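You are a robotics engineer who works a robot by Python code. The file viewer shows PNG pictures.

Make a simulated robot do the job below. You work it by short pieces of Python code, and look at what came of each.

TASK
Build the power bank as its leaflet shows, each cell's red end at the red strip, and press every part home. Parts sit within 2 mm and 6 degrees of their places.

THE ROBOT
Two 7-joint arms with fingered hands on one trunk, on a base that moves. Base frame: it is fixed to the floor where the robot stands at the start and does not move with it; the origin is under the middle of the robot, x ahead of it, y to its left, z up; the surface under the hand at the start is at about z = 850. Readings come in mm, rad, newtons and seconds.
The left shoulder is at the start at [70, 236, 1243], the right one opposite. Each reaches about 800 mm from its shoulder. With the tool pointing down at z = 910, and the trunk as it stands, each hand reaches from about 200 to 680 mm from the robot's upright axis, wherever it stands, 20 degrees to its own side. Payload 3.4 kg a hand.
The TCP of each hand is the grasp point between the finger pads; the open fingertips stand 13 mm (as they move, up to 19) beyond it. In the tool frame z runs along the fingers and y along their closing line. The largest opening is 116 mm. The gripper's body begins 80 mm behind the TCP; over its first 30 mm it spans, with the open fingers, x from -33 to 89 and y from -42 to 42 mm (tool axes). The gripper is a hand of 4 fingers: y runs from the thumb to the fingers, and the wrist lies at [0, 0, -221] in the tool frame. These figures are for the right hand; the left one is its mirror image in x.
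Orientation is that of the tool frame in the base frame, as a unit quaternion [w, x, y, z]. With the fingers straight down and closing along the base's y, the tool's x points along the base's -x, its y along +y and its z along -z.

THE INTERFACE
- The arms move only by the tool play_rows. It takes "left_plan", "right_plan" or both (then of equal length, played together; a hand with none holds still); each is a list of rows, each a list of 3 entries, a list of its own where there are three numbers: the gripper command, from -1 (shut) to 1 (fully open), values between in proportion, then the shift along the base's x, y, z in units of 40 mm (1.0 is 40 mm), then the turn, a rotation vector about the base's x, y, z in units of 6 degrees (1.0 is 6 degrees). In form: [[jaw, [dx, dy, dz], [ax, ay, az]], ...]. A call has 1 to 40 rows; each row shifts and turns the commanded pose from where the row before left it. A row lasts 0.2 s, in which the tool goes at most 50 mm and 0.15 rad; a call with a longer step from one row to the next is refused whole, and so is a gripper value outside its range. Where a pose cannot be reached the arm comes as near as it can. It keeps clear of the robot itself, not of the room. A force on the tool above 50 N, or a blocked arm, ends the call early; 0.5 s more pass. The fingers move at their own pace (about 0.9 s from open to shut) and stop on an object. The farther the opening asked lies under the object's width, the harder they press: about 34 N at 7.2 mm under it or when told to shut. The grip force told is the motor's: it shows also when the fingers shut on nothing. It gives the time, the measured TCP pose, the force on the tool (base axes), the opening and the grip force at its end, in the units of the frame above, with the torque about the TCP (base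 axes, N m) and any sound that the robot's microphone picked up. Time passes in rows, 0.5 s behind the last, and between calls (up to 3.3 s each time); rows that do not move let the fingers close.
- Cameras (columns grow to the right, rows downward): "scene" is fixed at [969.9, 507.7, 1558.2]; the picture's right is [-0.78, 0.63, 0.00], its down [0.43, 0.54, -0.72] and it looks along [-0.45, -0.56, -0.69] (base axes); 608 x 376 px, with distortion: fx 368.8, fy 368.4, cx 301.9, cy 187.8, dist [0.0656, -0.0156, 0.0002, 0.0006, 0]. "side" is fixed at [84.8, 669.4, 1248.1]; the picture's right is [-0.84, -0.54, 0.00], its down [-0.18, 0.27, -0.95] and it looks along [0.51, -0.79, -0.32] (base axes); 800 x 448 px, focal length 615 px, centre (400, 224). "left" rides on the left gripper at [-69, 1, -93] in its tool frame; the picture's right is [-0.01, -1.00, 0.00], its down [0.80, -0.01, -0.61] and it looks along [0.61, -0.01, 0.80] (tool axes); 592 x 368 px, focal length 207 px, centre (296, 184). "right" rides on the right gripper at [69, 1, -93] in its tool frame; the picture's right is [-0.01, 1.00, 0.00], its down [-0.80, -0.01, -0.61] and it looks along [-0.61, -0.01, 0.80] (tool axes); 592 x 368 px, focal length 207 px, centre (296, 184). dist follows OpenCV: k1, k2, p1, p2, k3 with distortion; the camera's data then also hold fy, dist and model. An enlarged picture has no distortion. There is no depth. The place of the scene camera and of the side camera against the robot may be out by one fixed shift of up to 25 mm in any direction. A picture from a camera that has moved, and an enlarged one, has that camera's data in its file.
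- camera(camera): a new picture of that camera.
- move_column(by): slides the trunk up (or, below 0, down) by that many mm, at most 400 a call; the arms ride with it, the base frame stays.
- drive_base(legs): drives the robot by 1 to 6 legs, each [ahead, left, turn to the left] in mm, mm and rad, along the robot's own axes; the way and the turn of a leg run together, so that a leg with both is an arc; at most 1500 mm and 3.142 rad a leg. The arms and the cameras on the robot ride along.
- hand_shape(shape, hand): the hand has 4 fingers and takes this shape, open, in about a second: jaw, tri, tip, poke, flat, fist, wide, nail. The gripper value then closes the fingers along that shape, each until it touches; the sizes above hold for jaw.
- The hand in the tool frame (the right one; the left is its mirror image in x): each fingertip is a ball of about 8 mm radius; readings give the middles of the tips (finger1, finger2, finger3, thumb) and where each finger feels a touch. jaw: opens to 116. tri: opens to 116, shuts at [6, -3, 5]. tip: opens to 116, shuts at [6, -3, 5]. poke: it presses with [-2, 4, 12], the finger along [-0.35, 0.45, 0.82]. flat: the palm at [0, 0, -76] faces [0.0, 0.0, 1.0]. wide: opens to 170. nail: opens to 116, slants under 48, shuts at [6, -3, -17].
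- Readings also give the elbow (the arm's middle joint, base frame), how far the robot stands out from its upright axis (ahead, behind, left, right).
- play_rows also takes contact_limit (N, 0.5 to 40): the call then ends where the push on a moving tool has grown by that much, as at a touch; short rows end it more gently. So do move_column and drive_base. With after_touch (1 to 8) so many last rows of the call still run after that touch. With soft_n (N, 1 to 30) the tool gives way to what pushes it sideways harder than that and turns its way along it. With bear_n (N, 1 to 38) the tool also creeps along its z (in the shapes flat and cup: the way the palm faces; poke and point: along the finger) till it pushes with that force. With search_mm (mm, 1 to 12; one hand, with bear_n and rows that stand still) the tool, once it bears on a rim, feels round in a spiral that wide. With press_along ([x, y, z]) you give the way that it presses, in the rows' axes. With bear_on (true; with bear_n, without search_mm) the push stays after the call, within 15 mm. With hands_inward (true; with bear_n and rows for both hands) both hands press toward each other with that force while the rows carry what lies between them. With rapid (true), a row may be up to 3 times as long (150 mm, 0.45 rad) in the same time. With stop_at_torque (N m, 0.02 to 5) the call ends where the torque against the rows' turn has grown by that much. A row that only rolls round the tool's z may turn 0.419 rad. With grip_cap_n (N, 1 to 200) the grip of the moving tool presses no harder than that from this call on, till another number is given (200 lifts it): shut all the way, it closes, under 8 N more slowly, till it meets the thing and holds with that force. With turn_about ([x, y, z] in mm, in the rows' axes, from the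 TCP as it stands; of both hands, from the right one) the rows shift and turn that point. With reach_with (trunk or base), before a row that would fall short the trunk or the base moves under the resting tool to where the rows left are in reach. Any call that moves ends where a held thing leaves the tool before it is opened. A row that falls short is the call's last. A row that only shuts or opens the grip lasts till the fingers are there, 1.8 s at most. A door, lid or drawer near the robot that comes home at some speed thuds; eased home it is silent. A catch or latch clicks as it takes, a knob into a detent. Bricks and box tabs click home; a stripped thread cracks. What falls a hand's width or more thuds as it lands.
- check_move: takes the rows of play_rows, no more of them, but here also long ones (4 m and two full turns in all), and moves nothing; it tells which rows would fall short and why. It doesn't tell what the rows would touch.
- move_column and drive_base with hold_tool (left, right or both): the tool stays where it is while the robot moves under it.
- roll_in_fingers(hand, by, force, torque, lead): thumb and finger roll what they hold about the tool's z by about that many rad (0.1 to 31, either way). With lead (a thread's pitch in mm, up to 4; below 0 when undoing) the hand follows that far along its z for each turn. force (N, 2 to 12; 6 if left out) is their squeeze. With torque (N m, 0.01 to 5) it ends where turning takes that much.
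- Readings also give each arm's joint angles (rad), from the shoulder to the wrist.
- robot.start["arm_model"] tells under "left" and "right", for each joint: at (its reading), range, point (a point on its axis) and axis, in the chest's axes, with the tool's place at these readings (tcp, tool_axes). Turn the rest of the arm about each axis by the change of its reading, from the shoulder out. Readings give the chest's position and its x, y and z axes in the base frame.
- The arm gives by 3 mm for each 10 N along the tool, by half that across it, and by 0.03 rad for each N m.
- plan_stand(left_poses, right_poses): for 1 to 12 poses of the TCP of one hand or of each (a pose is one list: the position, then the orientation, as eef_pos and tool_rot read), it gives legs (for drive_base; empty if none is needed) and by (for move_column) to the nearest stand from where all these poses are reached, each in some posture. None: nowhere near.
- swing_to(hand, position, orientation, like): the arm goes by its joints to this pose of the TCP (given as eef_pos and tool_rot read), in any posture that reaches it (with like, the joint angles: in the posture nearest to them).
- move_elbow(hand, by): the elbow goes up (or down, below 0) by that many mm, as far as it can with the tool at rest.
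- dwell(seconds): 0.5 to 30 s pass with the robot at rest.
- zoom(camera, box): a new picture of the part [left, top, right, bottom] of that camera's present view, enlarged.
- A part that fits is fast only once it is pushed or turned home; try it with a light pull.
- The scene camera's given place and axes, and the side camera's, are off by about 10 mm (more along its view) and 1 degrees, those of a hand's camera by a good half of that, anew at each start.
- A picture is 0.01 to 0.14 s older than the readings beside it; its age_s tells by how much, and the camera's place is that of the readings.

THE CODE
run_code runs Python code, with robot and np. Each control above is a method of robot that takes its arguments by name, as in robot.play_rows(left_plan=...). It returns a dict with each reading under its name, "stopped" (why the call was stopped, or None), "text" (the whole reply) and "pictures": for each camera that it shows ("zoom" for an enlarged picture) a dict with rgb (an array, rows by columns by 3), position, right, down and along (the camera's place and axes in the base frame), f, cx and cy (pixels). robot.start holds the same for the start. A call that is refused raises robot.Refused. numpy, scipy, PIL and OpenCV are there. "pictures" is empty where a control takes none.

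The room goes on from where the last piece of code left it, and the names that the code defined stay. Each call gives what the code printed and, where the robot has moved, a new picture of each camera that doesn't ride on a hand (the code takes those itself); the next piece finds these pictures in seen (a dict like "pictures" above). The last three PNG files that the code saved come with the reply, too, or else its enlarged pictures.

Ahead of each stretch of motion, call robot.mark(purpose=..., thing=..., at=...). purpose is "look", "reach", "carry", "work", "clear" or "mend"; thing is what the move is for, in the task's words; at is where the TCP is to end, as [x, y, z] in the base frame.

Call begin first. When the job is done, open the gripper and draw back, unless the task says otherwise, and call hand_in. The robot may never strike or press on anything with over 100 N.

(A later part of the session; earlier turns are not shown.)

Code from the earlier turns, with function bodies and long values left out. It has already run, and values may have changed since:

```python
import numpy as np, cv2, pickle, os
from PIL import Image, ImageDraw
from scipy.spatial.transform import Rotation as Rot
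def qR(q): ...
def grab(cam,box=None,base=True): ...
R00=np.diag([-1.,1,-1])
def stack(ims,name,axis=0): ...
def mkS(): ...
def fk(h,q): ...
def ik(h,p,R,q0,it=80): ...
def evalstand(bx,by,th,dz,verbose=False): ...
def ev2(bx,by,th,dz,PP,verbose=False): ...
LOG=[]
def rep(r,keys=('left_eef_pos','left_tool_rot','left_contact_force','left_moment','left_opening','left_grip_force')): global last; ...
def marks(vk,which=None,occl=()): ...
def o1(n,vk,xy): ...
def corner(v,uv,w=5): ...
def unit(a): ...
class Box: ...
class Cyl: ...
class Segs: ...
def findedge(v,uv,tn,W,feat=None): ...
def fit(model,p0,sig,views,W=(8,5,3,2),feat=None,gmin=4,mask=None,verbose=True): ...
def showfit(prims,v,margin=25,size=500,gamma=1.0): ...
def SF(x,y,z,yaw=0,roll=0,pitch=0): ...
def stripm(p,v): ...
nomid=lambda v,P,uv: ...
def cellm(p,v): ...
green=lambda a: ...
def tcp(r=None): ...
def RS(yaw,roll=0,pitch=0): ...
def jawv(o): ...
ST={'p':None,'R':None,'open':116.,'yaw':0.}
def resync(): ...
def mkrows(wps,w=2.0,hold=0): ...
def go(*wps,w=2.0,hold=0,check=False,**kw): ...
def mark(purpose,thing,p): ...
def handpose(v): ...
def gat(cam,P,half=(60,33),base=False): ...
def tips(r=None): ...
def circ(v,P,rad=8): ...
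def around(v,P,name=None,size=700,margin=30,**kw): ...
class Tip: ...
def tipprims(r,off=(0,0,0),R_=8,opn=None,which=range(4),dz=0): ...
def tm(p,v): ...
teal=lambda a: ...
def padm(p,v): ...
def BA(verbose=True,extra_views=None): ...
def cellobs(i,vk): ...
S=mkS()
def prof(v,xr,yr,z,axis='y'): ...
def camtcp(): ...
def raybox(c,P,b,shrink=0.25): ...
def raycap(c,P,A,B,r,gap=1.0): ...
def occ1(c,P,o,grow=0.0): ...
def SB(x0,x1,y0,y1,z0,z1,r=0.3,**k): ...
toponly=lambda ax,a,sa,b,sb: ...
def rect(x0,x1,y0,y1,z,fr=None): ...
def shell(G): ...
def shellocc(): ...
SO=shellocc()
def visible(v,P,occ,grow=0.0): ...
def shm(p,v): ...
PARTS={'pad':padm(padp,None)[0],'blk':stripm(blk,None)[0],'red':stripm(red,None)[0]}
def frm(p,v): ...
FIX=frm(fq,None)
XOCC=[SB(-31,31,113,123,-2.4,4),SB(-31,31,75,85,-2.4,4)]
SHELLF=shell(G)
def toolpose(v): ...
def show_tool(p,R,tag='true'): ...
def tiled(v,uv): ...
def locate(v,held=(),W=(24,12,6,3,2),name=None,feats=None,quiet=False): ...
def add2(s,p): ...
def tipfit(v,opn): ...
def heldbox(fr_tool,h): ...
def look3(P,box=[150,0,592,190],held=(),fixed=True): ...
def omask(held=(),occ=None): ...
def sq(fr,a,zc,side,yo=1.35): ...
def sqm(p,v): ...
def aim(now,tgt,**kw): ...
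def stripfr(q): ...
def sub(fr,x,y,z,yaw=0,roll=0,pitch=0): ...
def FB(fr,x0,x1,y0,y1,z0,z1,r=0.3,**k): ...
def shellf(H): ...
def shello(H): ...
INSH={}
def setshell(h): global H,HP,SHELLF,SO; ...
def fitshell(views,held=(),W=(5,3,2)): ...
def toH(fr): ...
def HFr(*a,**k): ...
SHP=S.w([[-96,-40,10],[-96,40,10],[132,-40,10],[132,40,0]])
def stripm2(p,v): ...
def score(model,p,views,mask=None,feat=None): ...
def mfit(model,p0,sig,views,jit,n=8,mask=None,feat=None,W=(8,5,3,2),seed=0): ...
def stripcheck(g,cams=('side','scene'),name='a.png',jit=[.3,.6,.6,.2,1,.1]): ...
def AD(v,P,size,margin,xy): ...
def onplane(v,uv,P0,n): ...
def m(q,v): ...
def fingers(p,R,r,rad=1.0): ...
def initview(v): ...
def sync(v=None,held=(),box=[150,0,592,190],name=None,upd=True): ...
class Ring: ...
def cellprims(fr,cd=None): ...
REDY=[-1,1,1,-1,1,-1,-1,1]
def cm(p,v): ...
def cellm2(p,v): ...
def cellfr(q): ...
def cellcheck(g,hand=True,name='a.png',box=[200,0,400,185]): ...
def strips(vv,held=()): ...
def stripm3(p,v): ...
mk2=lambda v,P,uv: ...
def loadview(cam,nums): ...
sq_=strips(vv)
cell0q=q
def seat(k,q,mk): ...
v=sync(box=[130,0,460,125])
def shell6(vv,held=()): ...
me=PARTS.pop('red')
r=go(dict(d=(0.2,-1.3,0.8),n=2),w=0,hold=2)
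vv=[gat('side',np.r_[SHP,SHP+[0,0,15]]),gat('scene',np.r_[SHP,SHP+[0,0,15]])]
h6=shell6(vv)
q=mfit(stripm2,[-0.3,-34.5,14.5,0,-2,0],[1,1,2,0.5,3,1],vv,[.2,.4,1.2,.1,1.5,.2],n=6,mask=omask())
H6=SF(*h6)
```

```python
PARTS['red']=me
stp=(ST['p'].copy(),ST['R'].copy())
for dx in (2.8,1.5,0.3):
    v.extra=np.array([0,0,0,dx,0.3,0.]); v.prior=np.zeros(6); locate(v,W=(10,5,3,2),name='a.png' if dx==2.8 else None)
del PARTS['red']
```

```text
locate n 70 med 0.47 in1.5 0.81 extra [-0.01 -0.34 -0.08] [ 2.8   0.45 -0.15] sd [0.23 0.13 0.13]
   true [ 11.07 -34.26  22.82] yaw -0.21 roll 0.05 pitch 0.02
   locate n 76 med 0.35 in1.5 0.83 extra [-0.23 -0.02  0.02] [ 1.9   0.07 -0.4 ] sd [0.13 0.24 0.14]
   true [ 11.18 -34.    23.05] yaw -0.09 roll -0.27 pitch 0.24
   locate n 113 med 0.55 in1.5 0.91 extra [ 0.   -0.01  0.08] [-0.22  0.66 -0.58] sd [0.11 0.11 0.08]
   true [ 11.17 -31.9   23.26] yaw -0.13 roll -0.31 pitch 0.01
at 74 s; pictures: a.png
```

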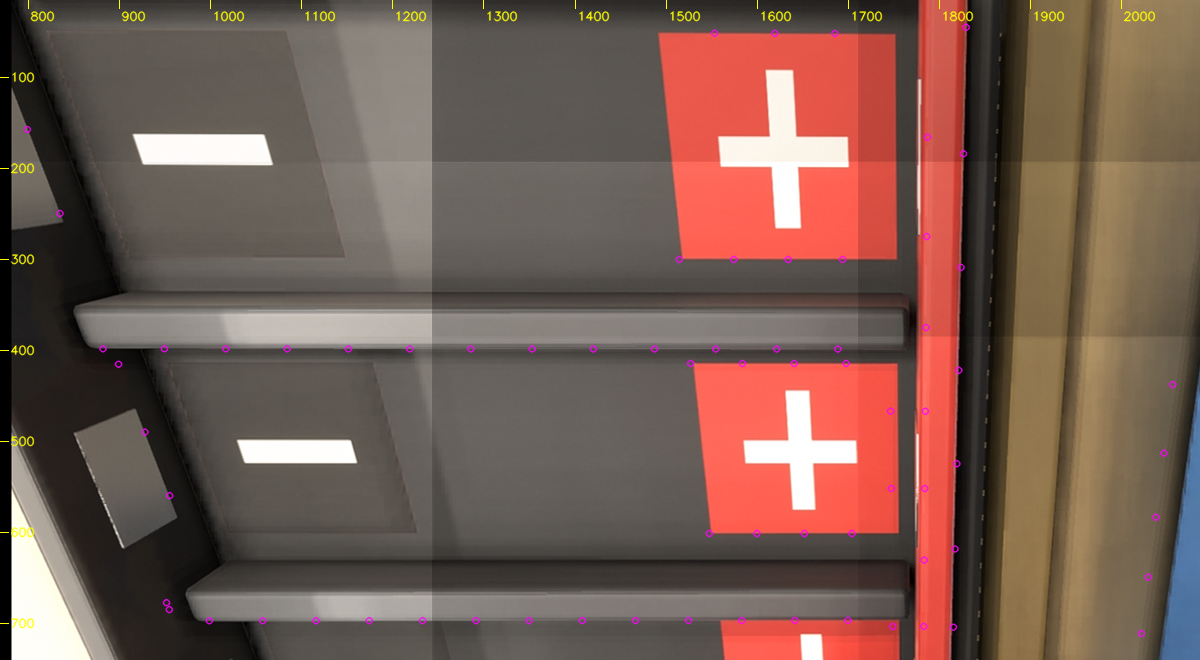

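```python
_shellf=shellf
def shellf(H):
    f=_shellf(H); sg=[]
    for i in range(8):
        x=22.2*(i-3.5); a,b=5.1,1.08
        sg+=rect(x-b,x+b,22.95-a,22.95+a,0,H)
        for s in(-1,1):
            for t in(-1,1):
                sg+=[(H.w([x+s*b,-22.95+t*b,0]),H.w([x+s*b,-22.95+t*a,0])),(H.w([x+s*b,-22.95+t*b,0]),H.w([x+s*a,-22.95+t*b,0]))]
    return f+[Segs(sg,step=4)]
setshell([-0.32,0.49,0]); PARTS.pop('red',None)
def vscore(v,held=()):
    prims=SHELLF+FIX+list(PARTS.values()); tp,tR=toolpose(v)
    mk=lambda v,P,uv: visible(v,P,SO+XOCC+list(PARTS.values()))&visible(v,P,fingers(tp,tR,v.read)+list(held),1.5)&tiled(v,uv)&(((P-v.pose()[0])@v.pose()[1][:,2])>20)
    return score(lambda p,v:prims,None,[v],mk)
def sync(v=None,held=(),box=[150,0,592,190],name=None,upd=True):
    if v is None:
        v=grab('left',box,base=False); v.read=last
    c=initview(v); pr=np.r_[c[:3]*0.2,c[3:]*0.4]; best=[]
    for d in [pr[3:],np.zeros(3),c[3:],pr[3:]+[1.8,0,0],pr[3:]-[1.8,0,0],pr[3:]+[0,1.8,0],pr[3:]-[0,1.8,0]]:
        v.prior=np.r_[pr[:3],d]; v.extra=v.prior.copy()
        try:
            locate(v,held,W=(14,7,3),quiet=True); best.append((vscore(v,held),v.extra.copy()))
        except Exception as e: pass
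        if len(best)>=3 and sum(s>0.7 and np.abs(x-max(best,key=lambda a:a[0])[1])[3:].max()<0.5 for s,x in best)>=2 and max(s for s,x in best)>0.78: break
    best.sort(key=lambda a:-a[0]); v.extra=best[0][1]; v.prior=np.r_[pr[:3],v.extra[3:]*0.8+pr[3:]*0.2]
    p,R=locate(v,held,name=name,W=(3,2)); print('   scores',[round(float(s),2) for s,x in best],'true-cmd',S.R.T@(p-ST['p']),S.R.T@np.degrees(Rot.from_matrix(R@ST['R'].T).as_rotvec()))
    if upd: ST['p'],ST['R']=p,R
    return v
mark('mend','red strip',(11,-35.3,24.5))
r=go(dict(d=(0,-0.9,-2.4),n=2),w=0,hold=2); print(r['left_mean force'])
q,vv=stripcheck([-0.3,-34.3,12.8,0,-2,0.3])
```

```text
t 74.6 S [ 11.47 -33.36  24.06] rpy [-0.45 -0.15 -0.16] F [ 0.11 -0.08  0.3 ] M [-0.02 -0.01 -0.03] open 0.4 grip 16.3 stop: None ["left joints allow a turn about the tool's z of: [3.142, -3.491]", 'stops so far: 1']
   rows 4 err [ 0.2   3.1  -0.66] [-0.51 -0.17  0.06]
[0.01, -0.55, -0.17]
scores [np.float64(0.88), np.float64(0.88), np.float64(0.88), np.float64(0.88), np.float64(0.88), np.float64(0.88)]
fit [-0.14, -33.89, 11.96, 0.09, -3.31, 0.19] [('side', 124, 0.23), ('scene', 105, 0.23)]
in shell [  0.18 -34.38  11.96   0.09  -3.31   0.19]
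at 75 s; pictures: scene, side, a.png
```

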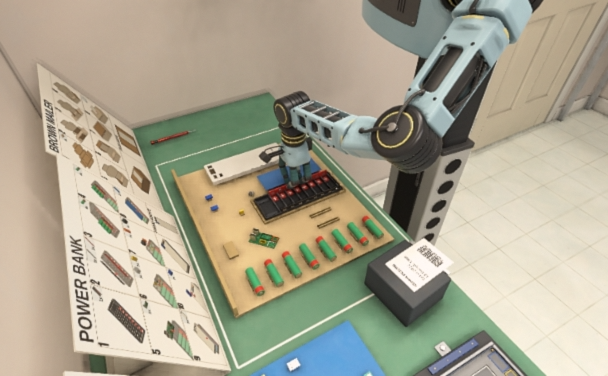

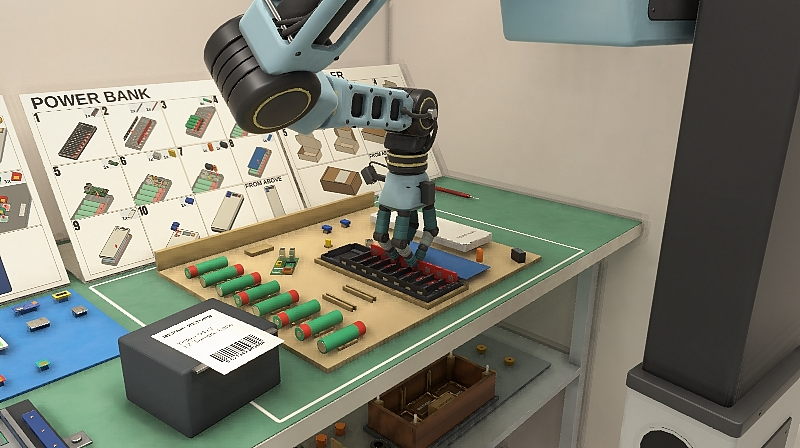

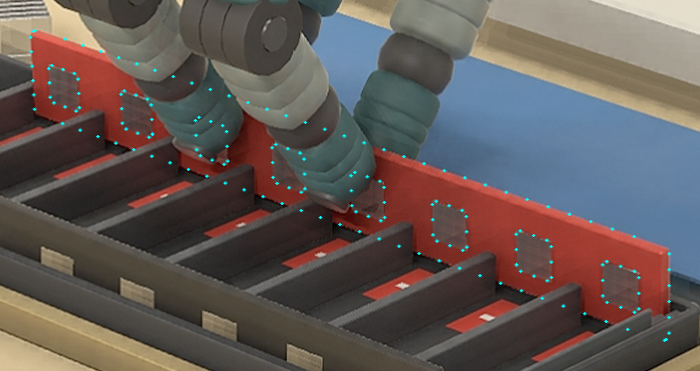

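```python
mark('mend','red strip',(11,-34.5,22))
r=go(dict(d=(-0.1,-0.9,-1),n=1.5),dict(d=(0,0,-6.5),v=1.5),w=0,hold=2,contact_limit=20); print(r['left_mean force'],r.get('left_touch'))
q,vv=stripcheck([-0.3,-34.3,10.2,0,-1,0.1])
```

```text
t 76.4 S [  9.73 -35.68  21.56] rpy [-0.44 -0.27 -0.16] F [ 1.33  1.13 12.9 ] M [ 0.05 -0.01  0.  ] open 0.4 grip 16.1 stop: None ["left joints allow a turn about the tool's z of: [3.142, -3.491]", 'heard: snap', 'stops so far: 1']
   rows 8 err [-1.45  1.68  4.34] [-0.5  -0.28  0.06]
[1.45, 1.07, 14.01] [[-18.3, 2.4, 4.1], [19.1, 2.6, 4.3], [19.4, -1.1, 4.6], [-18.1, -1.5, 3.9]]
scores [np.float64(0.87), np.float64(0.87), np.float64(0.87), np.float64(0.87), np.float64(0.87), np.float64(0.86)]
fit [-0.26, -35.23, 9.82, 0.16, 0.49, 0.09] [('side', 96, 0.17), ('scene', 91, 0.23)]
in shell [  0.06 -35.72   9.82   0.16   0.49   0.09]
at 76 s; pictures: scene, side, a.png
```

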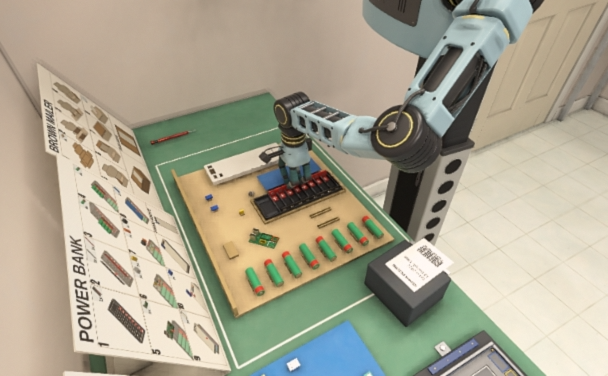

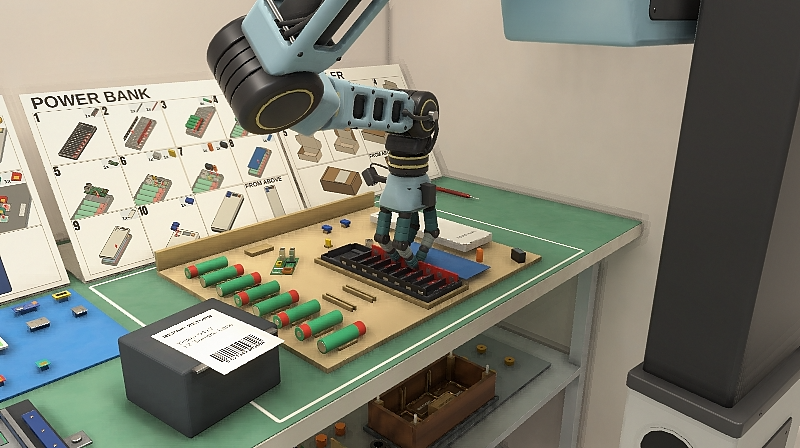

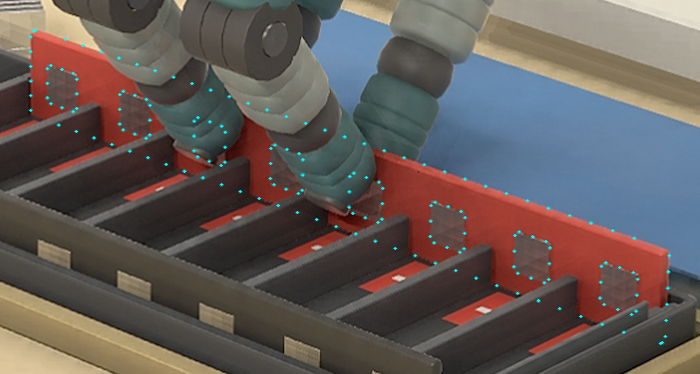

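```python
mark('clear','red strip',(11,-35,46))
r=go(dict(d=(0,0,3),n=1),dict(d=(0,0,1.3),open=10,n=1.5),dict(d=(0,0,6),n=1),w=0)
# commanded pose is offset from the true one: recentre on the readings
ST['p']=ST['p']+S.R@np.array([-0.3,1.3,0])
mark('reach','cell',(-83.2,186,32))
r=go(dict(p=(10,-34,46),v=16),dict(p=(-83.2,184,52),yaw=90,roll=0,pitch=0,open=24),dict(p=(-83.2,186,30),v=12),hold=1)
vv=[gat('side',np.r_[SHP,SHP+[0,0,15]]),gat('scene',np.r_[SHP,SHP+[0,0,15]])]
INSH['red']=lambda H: Box(sub(H,0,-34.8,10),[87.9,1.3,9.93],0.5); setshell([-0.3,0,0]); fitshell(vv,W=(8,5,3,2))
sq_=strips(vv)
for k in ('red','blk'): seat(k,sq_[k],lambda fr:Box(fr,[87.9,1.3,9.93],0.5))
for i in range(1,8): PARTS['cell%d'%i]=cellprims(SF(-84.1+44*i,186,6.68,0 if REDY[i]<0 else 180,roll=90))[0]
Image.fromarray(showfit(stripm2(sq_['red'],vv[1]),vv[1],size=600,gamma=0.7)).save('a.png')
```

```text
t 77.8 S [ 10.99 -35.37  26.26] rpy [-0.33 -0.14 -0.04] F [ 0.56 -0.31 -0.4 ] M [-0.    0.01  0.  ] open 11.1 grip 0.0 stop: None ["left joints allow a turn about the tool's z of: [3.142, -3.491]", 'stops so far: 1']
   rows 4 err [-0.18  1.99 -1.26] [-0.39 -0.16  0.17]
t 82.3 S [-84.91 184.87  29.86] rpy [-0.57  0.03 90.03] F [ 0.38  0.16 -1.4 ] M [ 0.04  0.01 -0.02] open 22.9 grip 0.2 stop: None ["left joints allow a turn about the tool's z of: [4.538, -2.443]", 'stops so far: 1']
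   rows 18 err [-1.71 -1.13 -0.14] [-0.03 -0.57  0.03]
fit [-0.29, -0.17, 0.13] [('side', 119, 0.24), ('scene', 338, 0.01)]
scores [np.float64(0.82), np.float64(0.82), np.float64(0.82), np.float64(0.82), np.float64(0.82)]
fit [-0.27, -35.15, 9.88, 0.11, 0.69, 0.05] [('side', 121, 0.18), ('scene', 161, 0.22)]
red in shell [ -0.05 -34.99   9.88  -0.02   0.69   0.05]
scores [np.float64(0.93), np.float64(0.93), np.float64(0.92), np.float64(0.92), np.float64(0.6)]
fit [-0.38, 34.65, 10.09, 0.15, 0.24, -0.02] [('side', 36, 0.22), ('scene', 95, 0.1)]
blk in shell [-0.01 34.81 10.09  0.02  0.24 -0.02]
at 82 s; pictures: scene, side, a.png
```

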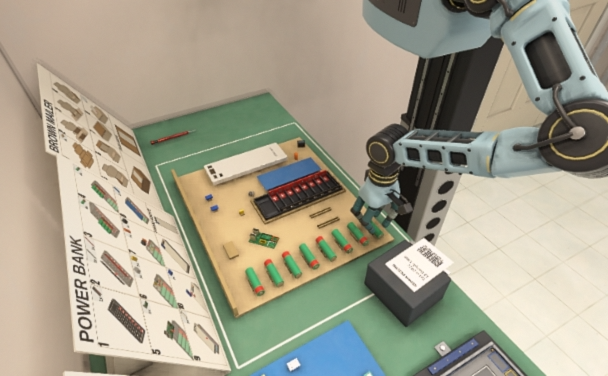

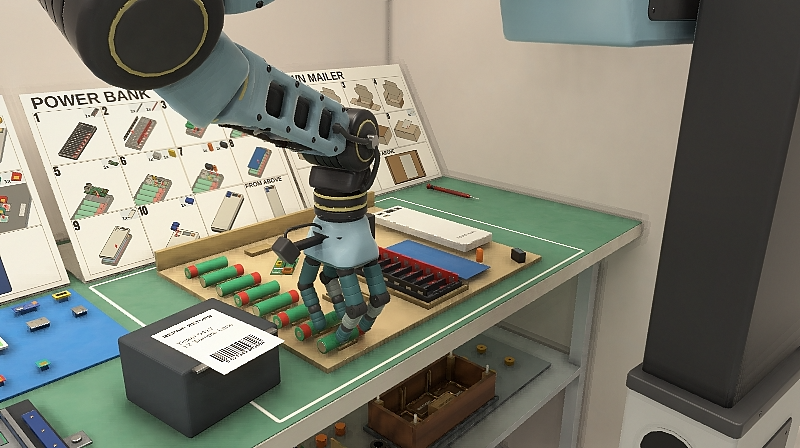

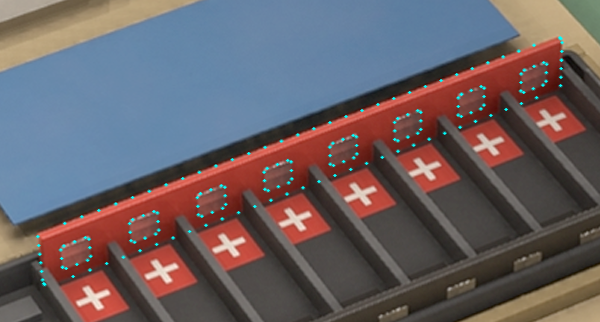

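```python
def bay(j): return S.l(HFr(22.2*(j-3.5),0,0).o)
def pick_cell(i,x=None,y=186.0):
    x=-84.1+44*i if x is None else x
    mark('reach','cell',(x,y,14.3))
    go(dict(p=(x,y,14.3),v=10),w=1)
    r=go(dict(open=0,n=1),w=0,hold=1,grip_cap_n=16); print('   touch',r.get('left_touch'))
    PARTS.pop('cell%d'%i,None)
def carry_cell(j,yaw):
    b=bay(j); p=S.l(ST['p']); mark('carry','cell',(b[0],b[1],45))
    flip=abs(yaw-ST['yaw'])>90; zt=60 if flip else 54
    go(dict(d=(0,0,10),v=9),dict(p=(p[0],p[1]-3,zt-3),v=22),dict(p=(b[0],b[1],zt),yaw=yaw,v=35),dict(p=(b[0],b[1],45),v=7),hold=1)
def cellcheck(g,hand=False,name='a.png',box=[200,0,400,185],jit=[.7,1.2,.7,.2,.2],n=8):
    Pts=S.w([[g[0]+a,g[1]+b,g[2]+c] for a in(-12,12) for b in(-42,42) for c in(-12,10)])
    vv=[gat(c,Pts) for c in('side','scene')]
    if hand: vv.append(sync(held=cellm2(g,None)[:1],box=box,upd=False))
    q=mfit(cellm2,g,[2,2,2,1,1],vv,jit,n=n,mask=omask()); 
    h=toH(SF(q[0],q[1],q[2],(q[3]+90)%180-90,q[4])); print('in shell',h)
    stack([showfit(cellm2(q,v),v,size=300,gamma=0.8) for v in vv],name,1)
    return q,h
def align_cell(j,q,h,z=30.2):
    d=S.R.T@H.R@(np.array([22.2*(j-3.5),0,z])-h[:3]); mark('carry','cell',S.l(ST['p'])+d)
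    dz=d[2]
    if dz<-3: go(dict(d=(d[0],d[1],dz*0.25),yaw=ST['yaw']-(h[3] if abs(h[3])>0.5 else 0),n=1.2),dict(d=(0,0,dz*0.75),v=3),w=0.8,hold=1)
    else: go(dict(d=d,n=1.5),w=0,hold=1)
    return cellcheck([q[0]+d[0],q[1]+d[1],z,0,0])
ST['p']=ST['p']+S.R@np.array([-0.8,0,0])
pick_cell(0,-83.2)
carry_cell(0,90)
q,h=cellcheck([bay(0)[0],bay(0)[1]+1.5,37,0,0])
```

```text
t 83.2 S [-83.26 185.34  14.06] rpy [-0.48 -0.04 90.03] F [ 0.18 -0.48 -0.4 ] M [ 0.   -0.01  0.03] open 22.9 grip 0.0 stop: None ["left joints allow a turn about the tool's z of: [4.538, -2.443]", 'stops so far: 1']
   rows 3 err [-0.06 -0.66 -0.24] [ 0.04 -0.48  0.03]
t 84.4 S [-83.23 185.14  14.06] rpy [-0.57  0.03 90.03] F [-0.44  0.23 -0.1 ] M [-0.03 -0.    0.  ] open 13.0 grip 15.2 stop: None ["left joints allow a turn about the tool's z of: [4.538, -2.443]", 'stops so far: 1']
   rows 2 err [-0.03 -0.86 -0.24] [-0.03 -0.57  0.03]
   touch [[-18.2, 10.0, 5.8], [19.7, 8.9, 6.1], [18.7, -9.5, 4.5], [-17.8, -8.0, 4.9]]
t 87.8 S [-78.58  -0.47  43.96] rpy [-0.22 -0.26 89.96] F [ 0.3   1.27 -0.7 ] M [0.01 0.01 0.01] open 13.2 grip 16.2 stop: None ["left joints allow a turn about the tool's z of: [5.236, -1.745]", 'stops so far: 1']
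   rows 12 err [-0.58 -0.13 -1.04] [ 0.26 -0.22 -0.05]
scores [np.float64(0.88), np.float64(0.88), np.float64(0.88), np.float64(0.88), np.float64(0.88), np.float64(0.88), np.float64(0.88), np.float64(0.88)]
fit [-77.86, 0.33, 35.79, 0.79, 1.11] [('side', 45, 0.24), ('scene', 48, 0.3)]
in shell [-77.57   0.67  35.79   0.66   1.11   0.  ]
at 88 s; pictures: scene, side, a.png
```

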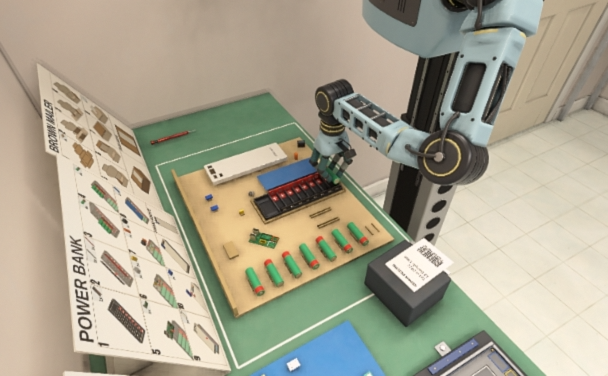

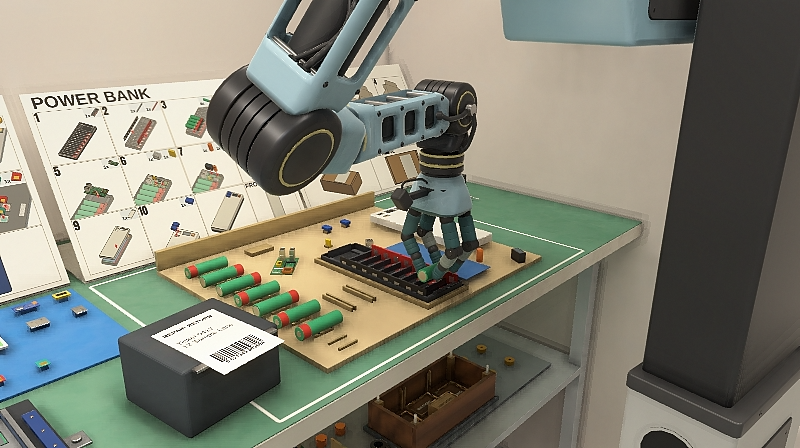

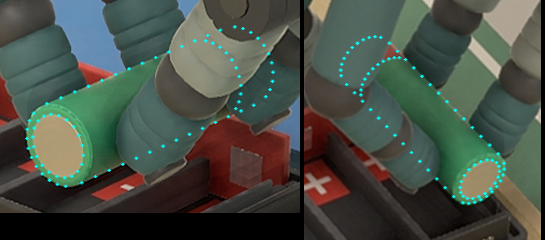

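```python
q,h=align_cell(0,q,h,30.6)
```

```text
t 88.9 S [-78.73  -1.41  40.06] rpy [-0.29 -0.35 89.38] F [-0.35 -0.36 -0.6 ] M [ 0.01  0.01 -0.04] open 13.2 grip 16.2 stop: None ["left joints allow a turn about the tool's z of: [5.236, -1.745]", 'stops so far: 1']
   rows 5 err [-0.6  -0.4   0.24] [ 0.35 -0.3   0.04]
scores [np.float64(0.91), np.float64(0.91), np.float64(0.91), np.float64(0.91), np.float64(0.91), np.float64(0.91), np.float64(0.91), np.float64(0.91)]
fit [-78.4, 0.36, 31.93, 0.2, 1.16] [('side', 44, 0.24), ('scene', 49, 0.24)]
in shell [-78.1    0.71  31.93   0.07   1.16   0.  ]
at 89 s; pictures: scene, side, a.png
```

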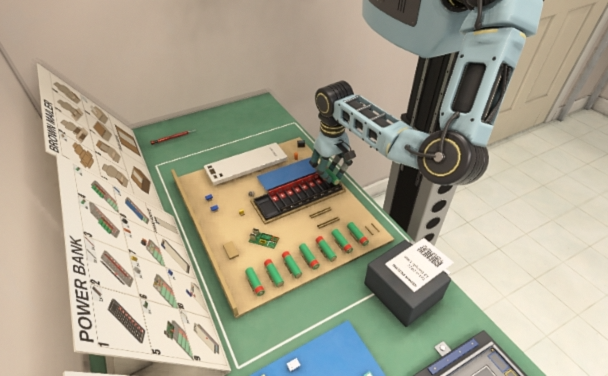

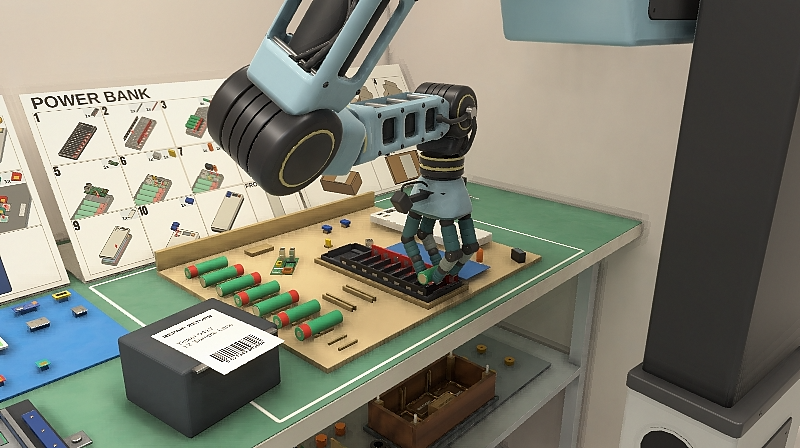

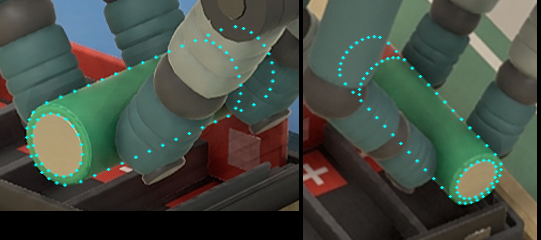

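```python
mark('carry','cell',(-78,-1.5,29))
r=go(dict(d=(0.2,-0.65,-1.0),n=1),dict(d=(0,0,-3),v=1.5),dict(d=(0,0,-6.2),v=3),w=0,hold=1,contact_limit=2.5)
q,h=cellcheck([bay(0)[0],bay(0)[1],21,0,1])
```

```text
t 90.6 S [-77.36  -1.69  31.16] rpy [-0.22 -0.26 89.38] F [-0.3  -0.05 -0.9 ] M [ 0.01 -0.01  0.02] open 13.2 grip 15.8 stop: None ["left joints allow a turn about the tool's z of: [5.236, -1.745]", 'stops so far: 1']
   rows 7 err [ 0.56 -0.03  1.54] [ 0.26 -0.22  0.04]
scores [np.float64(0.95), np.float64(0.95), np.float64(0.95), np.float64(0.95), np.float64(0.95), np.float64(0.94), np.float64(0.94), np.float64(0.93)]
fit [-77.39, -0.66, 22.33, -0.01, 0.96] [('side', 30, 0.24), ('scene', 36, 0.26)]
in shell [-77.1   -0.32  22.33  -0.13   0.96   0.  ]
at 91 s; pictures: scene, side, a.png
```

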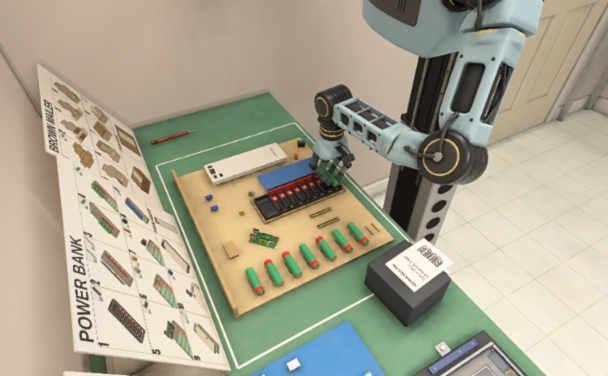

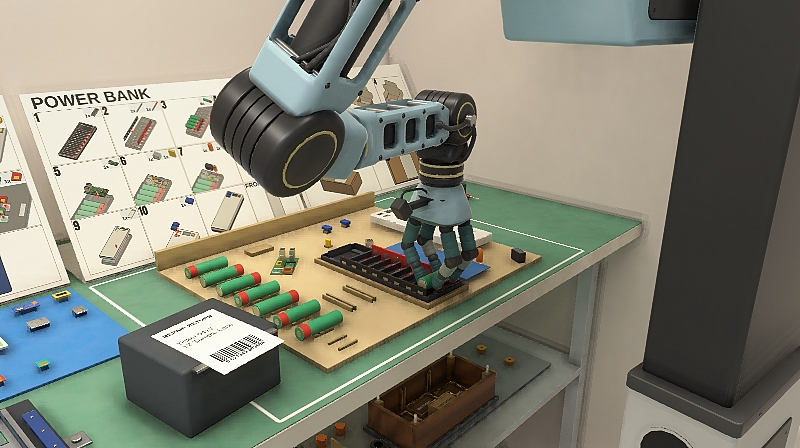

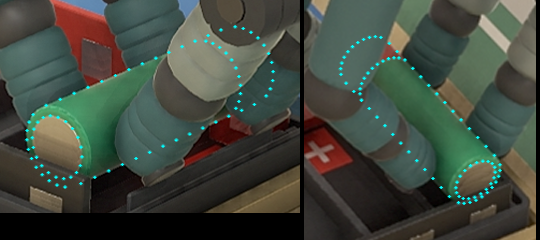

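```python
mark('carry','cell',(-78,-1.5,28.5))
r=go(dict(d=(-0.4,0,-2.2),n=1.5),w=0,contact_limit=2.5)
r=go(dict(open=22,n=1),w=0,hold=1)
q,h=cellcheck([bay(0)[0],bay(0)[1],10,0,0],jit=[.3,.5,.8,.1,.5])
```

```text
t 91.5 S [-78.1   -3.33  26.76] rpy [-0.22 -0.26 89.38] F [ 0.46 -0.33 -1.  ] M [-0.01  0.04 -0.03] open 13.2 grip 15.6 stop: None ["left joints allow a turn about the tool's z of: [5.236, -1.745]", 'stops so far: 1']
   rows 2 err [ 0.22 -1.67 -0.66] [ 0.26 -0.22  0.04]
t 92.7 S [-78.15  -3.04  26.56] rpy [-0.22 -0.26 89.38] F [0.38 0.16 0.  ] M [-0.02  0.02  0.  ] open 21.5 grip 0.1 stop: None ["left joints allow a turn about the tool's z of: [5.236, -1.745]", 'stops so far: 1']
   rows 2 err [ 0.17 -1.38 -0.86] [ 0.26 -0.22  0.04]
scores [np.float64(0.89), np.float64(0.88), np.float64(0.88), np.float64(0.88), np.float64(0.88), np.float64(0.88), np.float64(0.86), np.float64(0.86)]
fit [-78.72, -1.2, 8.97, -0.01, 0.21] [('side', 7, 0.04), ('scene', 20, 0.19)]
in shell [-78.43  -0.86   8.97  -0.14   0.21   0.  ]
at 93 s; pictures: scene, side, a.png
```

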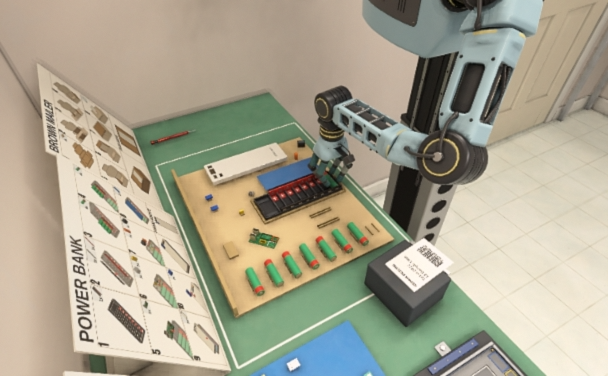

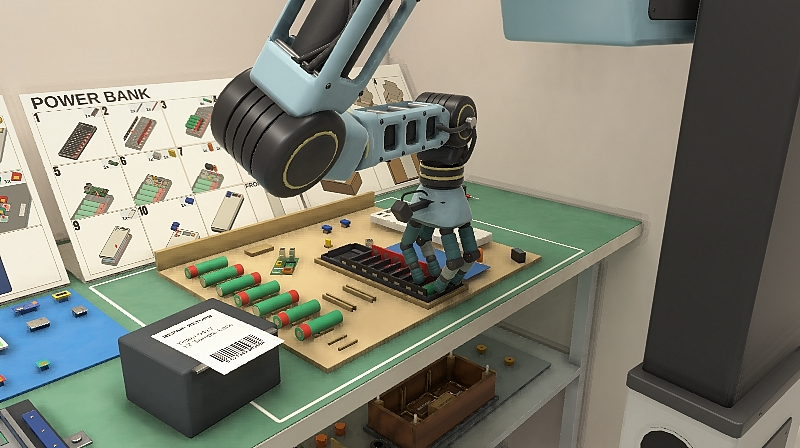

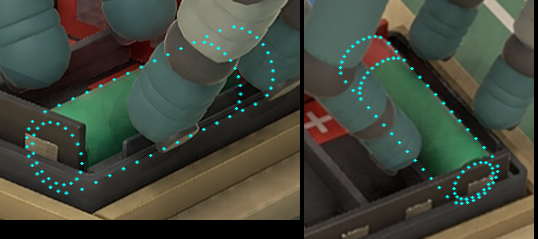

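```python
def press_cell(j,F=14,zc=None):
    b=bay(j); e=S.l(tcp()[0])-S.l(ST['p']); p=S.l(ST['p'])
    mark('work','cell',(b[0],b[1],29))
    go(dict(p=(p[0],p[1],35),open=14,v=8),dict(open=0.3,n=1.5,d=(0,0,0.5)),w=0.8)
    r=go(dict(d=(0,0,-12),v=2.5),w=0,hold=1,contact_limit=F); print('   touch',r.get('left_touch'),r['left_fingertips']); return r
r=press_cell(0)
q,h=cellcheck([bay(0)[0],bay(0)[1],9.2,0,0],jit=[.3,.5,.4,.1,.3])
```

```text
t 95.1 S [-76.95  -2.33  35.56] rpy [-0.29 -0.35 89.38] F [ 0.52 -0.72 -0.9 ] M [-0.02  0.02  0.01] open 0.0 grip 15.9 stop: None ["left joints allow a turn about the tool's z of: [5.236, -1.745]", 'stops so far: 1']
   rows 4 err [ 1.37 -0.67  0.06] [ 0.35 -0.3   0.04]
t 96.9 S [-78.58  -1.69  30.86] rpy [-0.13 -0.34 89.54] F [-1.58  1.56  2.8 ] M [0.01 0.04 0.01] open 0.0 grip 5.0 stop: stopped in row 6 (left hand): the force on the tool changed by as much as was asked; the commanded pose now lies on the row's line, as far along as the tool got ["left joints allow a turn about the tool's z of: [5.236, -1.745]", 'heard: snap', 'stops so far: 1', "stopped in row 6 (left hand): the force on the tool changed by as much as was asked; the commanded pose now lies on the row's line, as far along as the tool got"]
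   touch None [[-18.4, 5.8, 4.4], [18.5, 6.0, 4.1], [19.2, -5.9, 4.7], [-18.5, -5.8, 4.2]]
scores [np.float64(0.83), np.float64(0.73), np.float64(0.71), np.float64(0.71), np.float64(0.69), np.float64(0.68), np.float64(0.66), np.float64(0.37)]
fit [-78.51, 0.34, 9.44, -1.08, -0.16] [('side', 9, 0.2), ('scene', 3, 0.14)]
in shell [-78.22   0.69   9.44  -1.21  -0.16   0.  ]
at 97 s; pictures: scene, side, a.png
```

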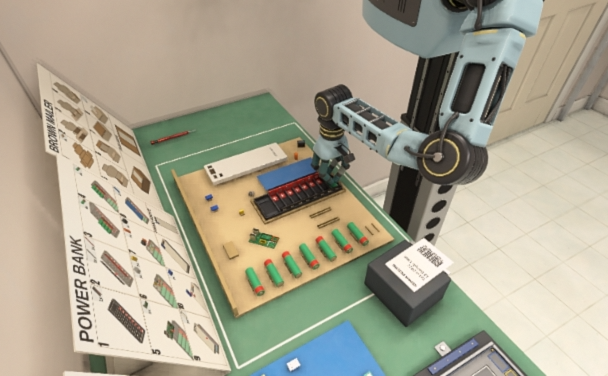

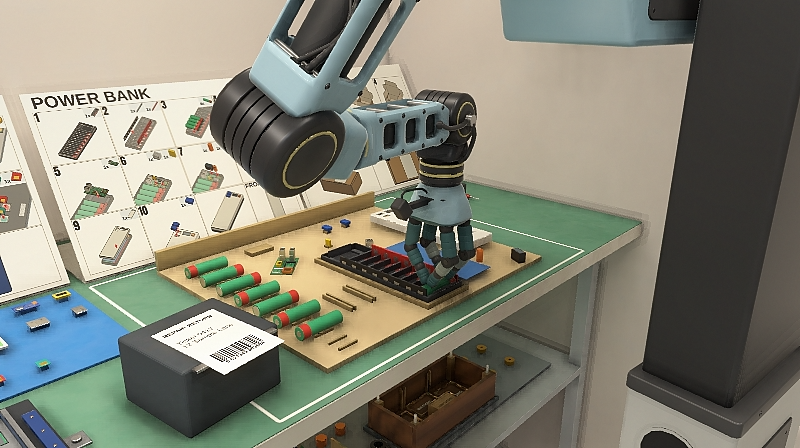

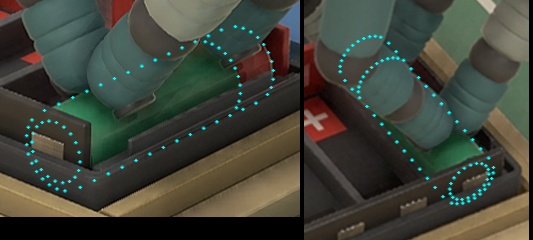

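```python
def go(*wps,w=2.0,hold=0,check=False,**kw):
    rows,p,R,k=mkrows(wps,w,hold)
    if check:
        print(len(rows),robot.check_move(left_plan=rows[:40])['text']); return
    p0,R0=ST['p'].copy(),ST['R'].copy()
    for i in range(0,len(rows),40):
        r=robot.play_rows(left_plan=rows[i:i+40],**kw)
        if r['stopped']: break
    ST['open']=k[6]; ST['yaw']=k[3]
    rep(r); pm,Rm=tcp()
    if r['stopped'] and "row's line" in r['stopped']:
        pts=p0+np.cumsum([[0,0,0]]+[np.array(x[1])*40 for x in rows],0); t=np.linspace(0,len(pts)-1,400)
        dense=np.stack([np.interp(t,np.arange(len(pts)),pts[:,a]) for a in range(3)],1)
        ST['p']=dense[np.linalg.norm(dense-pm,axis=1).argmin()]; ST['R']=R
    elif r['stopped'] or 'bear_n' in kw or 'soft_n' in kw: resync()
    else:
        ST['p'],ST['R']=p,R
        print('   rows',len(rows),'err',S.R.T@(pm-p),S.R.T@np.degrees(Rot.from_matrix(Rm@R.T).as_rotvec()))
    return r
def rep(r):
    global last
    last=r; LOG.append({k:v for k,v in r.items() if k!='pictures'})
    p=np.array(r['left_eef_pos']); R=qR(r['left_tool_rot'])
    e=Rot.from_matrix(S.R.T@R@R00.T).as_euler('zxy',degrees=True)
    extra=[l for l in r['text'].split('\n') if not any(l.startswith(k) for k in ('time','left_','right_','trunk','robot x','stands','chest','left joints','stops so','stopped'))]
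    F=r.get('left_mean force',r['left_contact_force'])
    print('t %.1f'%r['time'],np.round(S.l(p),1),'yrp',np.round(e,1),'F',np.round(S.R.T@np.array(F),1),'M',S.R.T@np.array(r['left_moment']),'open',r['left_opening'],'grip',r['left_grip_force'],('STOP '+r['stopped'][:90]) if r['stopped'] else '',extra or '')
    return r
ST['p']=S.w([-78.2,-2.0,S.l(ST['p'])[2]]); ST['R']=RS(89.34)
def seatcell(j): INSH['c%d'%j]=lambda H,j=j: Cyl(sub(H,22.2*(j-3.5),0,9.2,0,90),9.16,32.3,1.0); setshell(HP)
seatcell(0)
def fetch_cell(i,yaw):
    x=-84.1+44*i; p=S.l(ST['p']); mark('reach','cell',(x,186,14.3))
    go(dict(p=(p[0],p[1],46),v=14),dict(p=(x,184,50),yaw=yaw,roll=0,pitch=0,open=25),dict(p=(x,186,32),v=14),dict(p=(x,186,14.3),v=10),w=1.6)
    if last['stopped']: raise Exception('stopped')
    r=go(dict(open=0,n=1),w=0,hold=1,grip_cap_n=16); print('   touch',r.get('left_touch'))
    PARTS.pop('cell%d'%i,None)
    if not (11<r['left_opening']<18): raise Exception('grip')
fetch_cell(1,90)
carry_cell(1,-90)
q,h=cellcheck([bay(1)[0],bay(1)[1],37,0,0],jit=[1,2,.7,.2,.2],n=12)
```

```text
t 100.0 [-41.1 186.1  13.3] yrp [90.   0.  -0.2] F [-0.1 -0.  -0.3] M [0.01 0.   0.01] open 25.4 grip 0.0  
   rows 12 err [-1.02  0.11 -1.04] [ 0.01 -0.16  0.03]
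t 101.4 [-40.6 186.2  13.2] yrp [90.   0.  -0.3] F [0.1 0.2 0.2] M [0.01 0.01 0.03] open 15.6 grip 16.4  
   rows 2 err [-0.53  0.19 -1.14] [ 0.03 -0.32  0.03]
   touch [[-19.2, 8.7, 5.0], [18.6, 9.3, 5.1], [19.0, -9.0, 4.9], [-18.6, -9.6, 5.9]]
t 107.6 [-55.2  -1.2  44.7] yrp [-89.9  -0.1   0.4] F [-0.5 -0.1 -0.3] M [0.01 0.   0.03] open 15.5 grip 16.2  
   rows 30 err [ 0.64 -0.88 -0.34] [-0.11  0.4   0.12]
scores [np.float64(0.9), np.float64(0.9), np.float64(0.9), np.float64(0.9), np.float64(0.9), np.float64(0.9), np.float64(0.9), np.float64(0.9), np.float64(0.9), np.float64(0.9), np.float64(0.9), np.float64(0.9)]
fit [-55.14, -0.06, 36.78, 0.01, -0.48] [('side', 45, 0.24), ('scene', 49, 0.26)]
in shell [-54.84   0.23  36.78  -0.12  -0.48   0.  ]
at 108 s; pictures: scene, side, a.png
```

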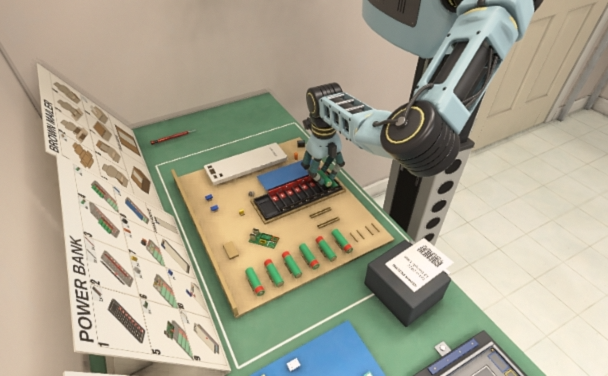

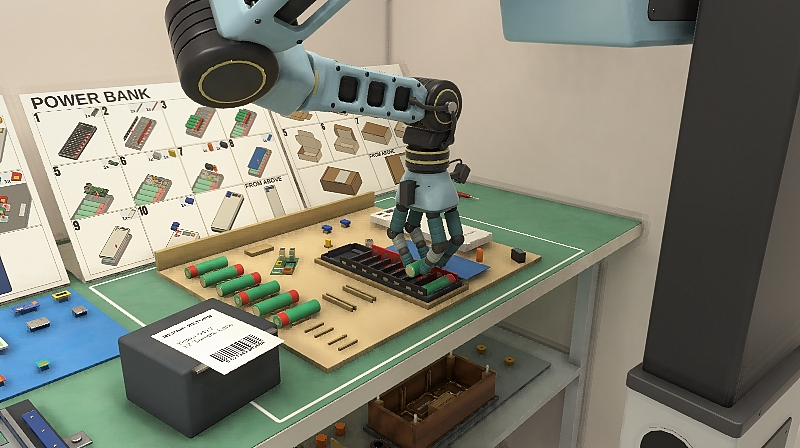

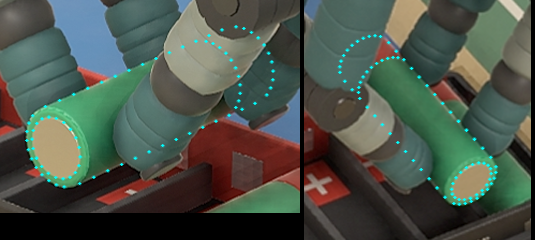

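```python
def reshell(held=()):
    vv=[gat('side',SHP),gat('scene',SHP)]; fitshell(vv,held=held,W=(6,4,3,2)); return vv
def hq(q): return toH(SF(q[0],q[1],q[2],(q[3]+90)%180-90,q[4]))
_mfit=mfit
def mfit(model,p0,sig,views,jit,n=8,mask=None,feat=None,W=(8,5,3,2),seed=0):
    rs=np.random.RandomState(seed); out=[]
    for i in range(n):
        s=np.array(p0,float)+(rs.randn(len(p0))*np.array(jit) if i else 0)
        try: q=fit(model,s,sig,views,W=W,mask=mask,gmin=2,feat=feat,verbose=False); out.append((score(model,q,views,mask,feat),q))
        except Exception as e: pass
    out.sort(key=lambda a:-a[0]); print('score %.2f (%d of %d)'%(out[0][0],sum(a>out[0][0]-0.03 for a,b in out),n),end=' ')
    return fit(model,out[0][1],sig,views,W=(3,2),mask=mask,gmin=2,feat=feat)
reshell(cellm2(q,None)[:1]); h=hq(q); print(h)
q,h=align_cell(1,q,h,30.4)
```

```text
fit [-0.2, -0.27, 0.11] [('side', 129, 0.25), ('scene', 266, 0.01)]
[-54.94   0.32  36.78  -0.1   -0.48   0.  ]
t 109.2 [-56.   -0.1  38. ] yrp [-89.6  -0.1   0.4] F [-0.4 -0.5  0. ] M [0.02 0.04 0.  ] open 15.5 grip 16.1  
   rows 5 err [ 0.32  0.51 -0.67] [-0.11  0.4   0.35]
score 0.88 (8 of 8) fit [-56.22, 0.9, 30.36, 0.05, -0.54] [('side', 45, 0.22), ('scene', 52, 0.26)]
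in shell [-56.02   1.28  30.36  -0.05  -0.54   0.  ]
at 109 s; pictures: scene, side, a.png
```

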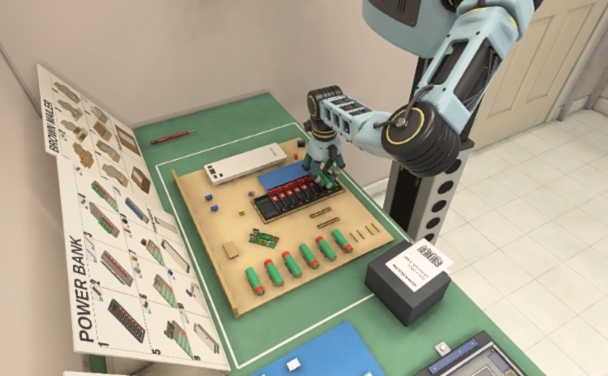

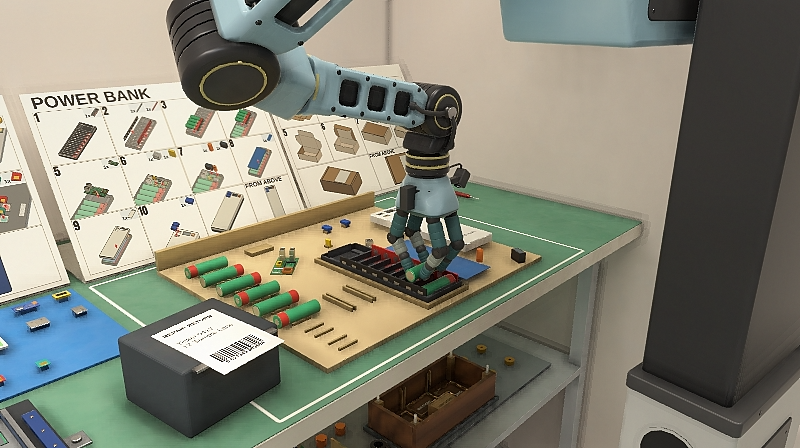

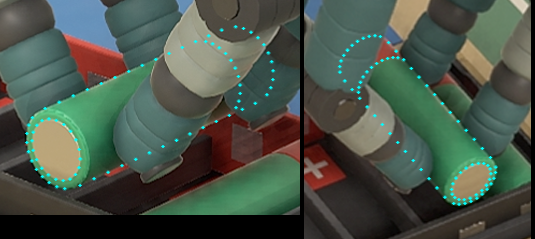

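```python
np.set_printoptions(precision=3)
for a,b in zip(LOG[-16:-1],LOG[-15:]):
    qa=np.array(a['left_joint angles']); qb=np.array(b['left_joint angles'])
    C=np.array(b['chest axes']).T; pf=np.array(b['chest position'])+C@fk('left',qb)[0]
    print('%.1f'%b['time'],(1000*(qb-qa)).round().astype(int),'dchest',np.array(b['chest position'])-a['chest position'],'read-fk',np.round(S.R.T@(np.array(b['left_eef_pos'])-pf),1))
qb=np.array(last['left_joint angles']); pp,RR,pts,axs=fk('left',qb); C=np.array(last['chest axes']).T
print(qb); print((S.R.T@C@np.cross(axs,pp-pts).T/1000).round(2))
np.set_printoptions(precision=2)
```

```text
77.8 [ 4  7  2 20  5 14  9] dchest [ 1.4 -0.8  0.9] read-fk [ 3.2 -0.9 -1.4]
82.3 [-506  813  258  595 -206 -215 1437] dchest [ 0.1  0.  -0.9] read-fk [ 0.3  0.7 -0.5]
83.2 [-11 -33  -9 -56 -17 -25 -13] dchest [0.1 0.  0. ] read-fk [ 1.1  1.2 -0.9]
84.4 [ 0  0  0  0  0 -1  2] dchest [0. 0. 0.] read-fk [ 1.1  1.2 -0.9]
87.8 [ 155 -648  -61 -176  -70  455  176] dchest [ 0.  -0.8  1.2] read-fk [ 0.8  0.4 -0.9]
88.9 [ -1  -3  -7 -13  -4  -9 -10] dchest [0.  0.1 0. ] read-fk [ 1.4 -0.7 -0.6]
90.6 [ -4  -9  -5 -36  -8 -27  -7] dchest [ 0.  -0.1  0. ] read-fk [0.8 0.4 0.1]
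91.5 [-2 -3 -4 -7 -4 -6 -2] dchest [0. 0. 0.] read-fk [ 1.1 -0.6 -2. ]
92.7 [-1  1  0  0  0 -1  0] dchest [0. 0. 0.] read-fk [ 1.3 -0.6 -1.8]
95.1 [ 5  4  6 21  7 19  5] dchest [0. 0. 0.] read-fk [ 2.  -0.3  0.4]
96.9 [ -2  -2  -2 -11  -2  -9  -1] dchest [-0.2  1.6 -0.3] read-fk [ 0.7 -0.9 -0.8]
100.0 [-101  608  145  117  194 -398 -278] dchest [0.2 0.3 0.2] read-fk [ 1.1 -1.7 -1.8]
101.4 [ 0 -4  1 -2  0  2  0] dchest [0.  0.1 0. ] read-fk [ 1.4 -0.6 -1.6]
107.6 [  593  -579  -555  -120   129   187 -2621] dchest [ 0.  -0.8 -1.7] read-fk [ 2.4 -1.   0.3]
109.2 [ -8   0  -8 -12 -12 -16  -2] dchest [ 0.  -0.1  0. ] read-fk [ 2.1 -0.7 -0.5]
[ 0.894  0.531 -1.752  1.948 -2.323  1.344 -1.459]
[[ 0.47  0.19  0.31 -0.28 -0.21  0.02  0.  ]
 [-0.06  0.44 -0.24 -0.2   0.02  0.22  0.  ]
 [ 0.21 -0.11  0.23  0.2   0.   -0.   -0.  ]]
at 109 s; pictures: none, as the robot has not moved
```

```python
q,h=align_cell(1,q,h,29.9)
```

```text
t 109.8 [-55.    0.5  36. ] yrp [-89.6  -0.1   0.4] F [-0.2 -0.1 -1.1] M [ 0.02 -0.02  0.  ] open 15.5 grip 16.2  
   rows 3 err [ 0.82  2.36 -2.21] [-0.11  0.4   0.35]
score 0.88 (8 of 8) fit [-55.19, 0.96, 29.66, -0.09, -0.64] [('side', 46, 0.24), ('scene', 53, 0.27)]
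in shell [-54.98   1.33  29.66  -0.2   -0.64   0.  ]
at 110 s; pictures: scene, side, a.png
```

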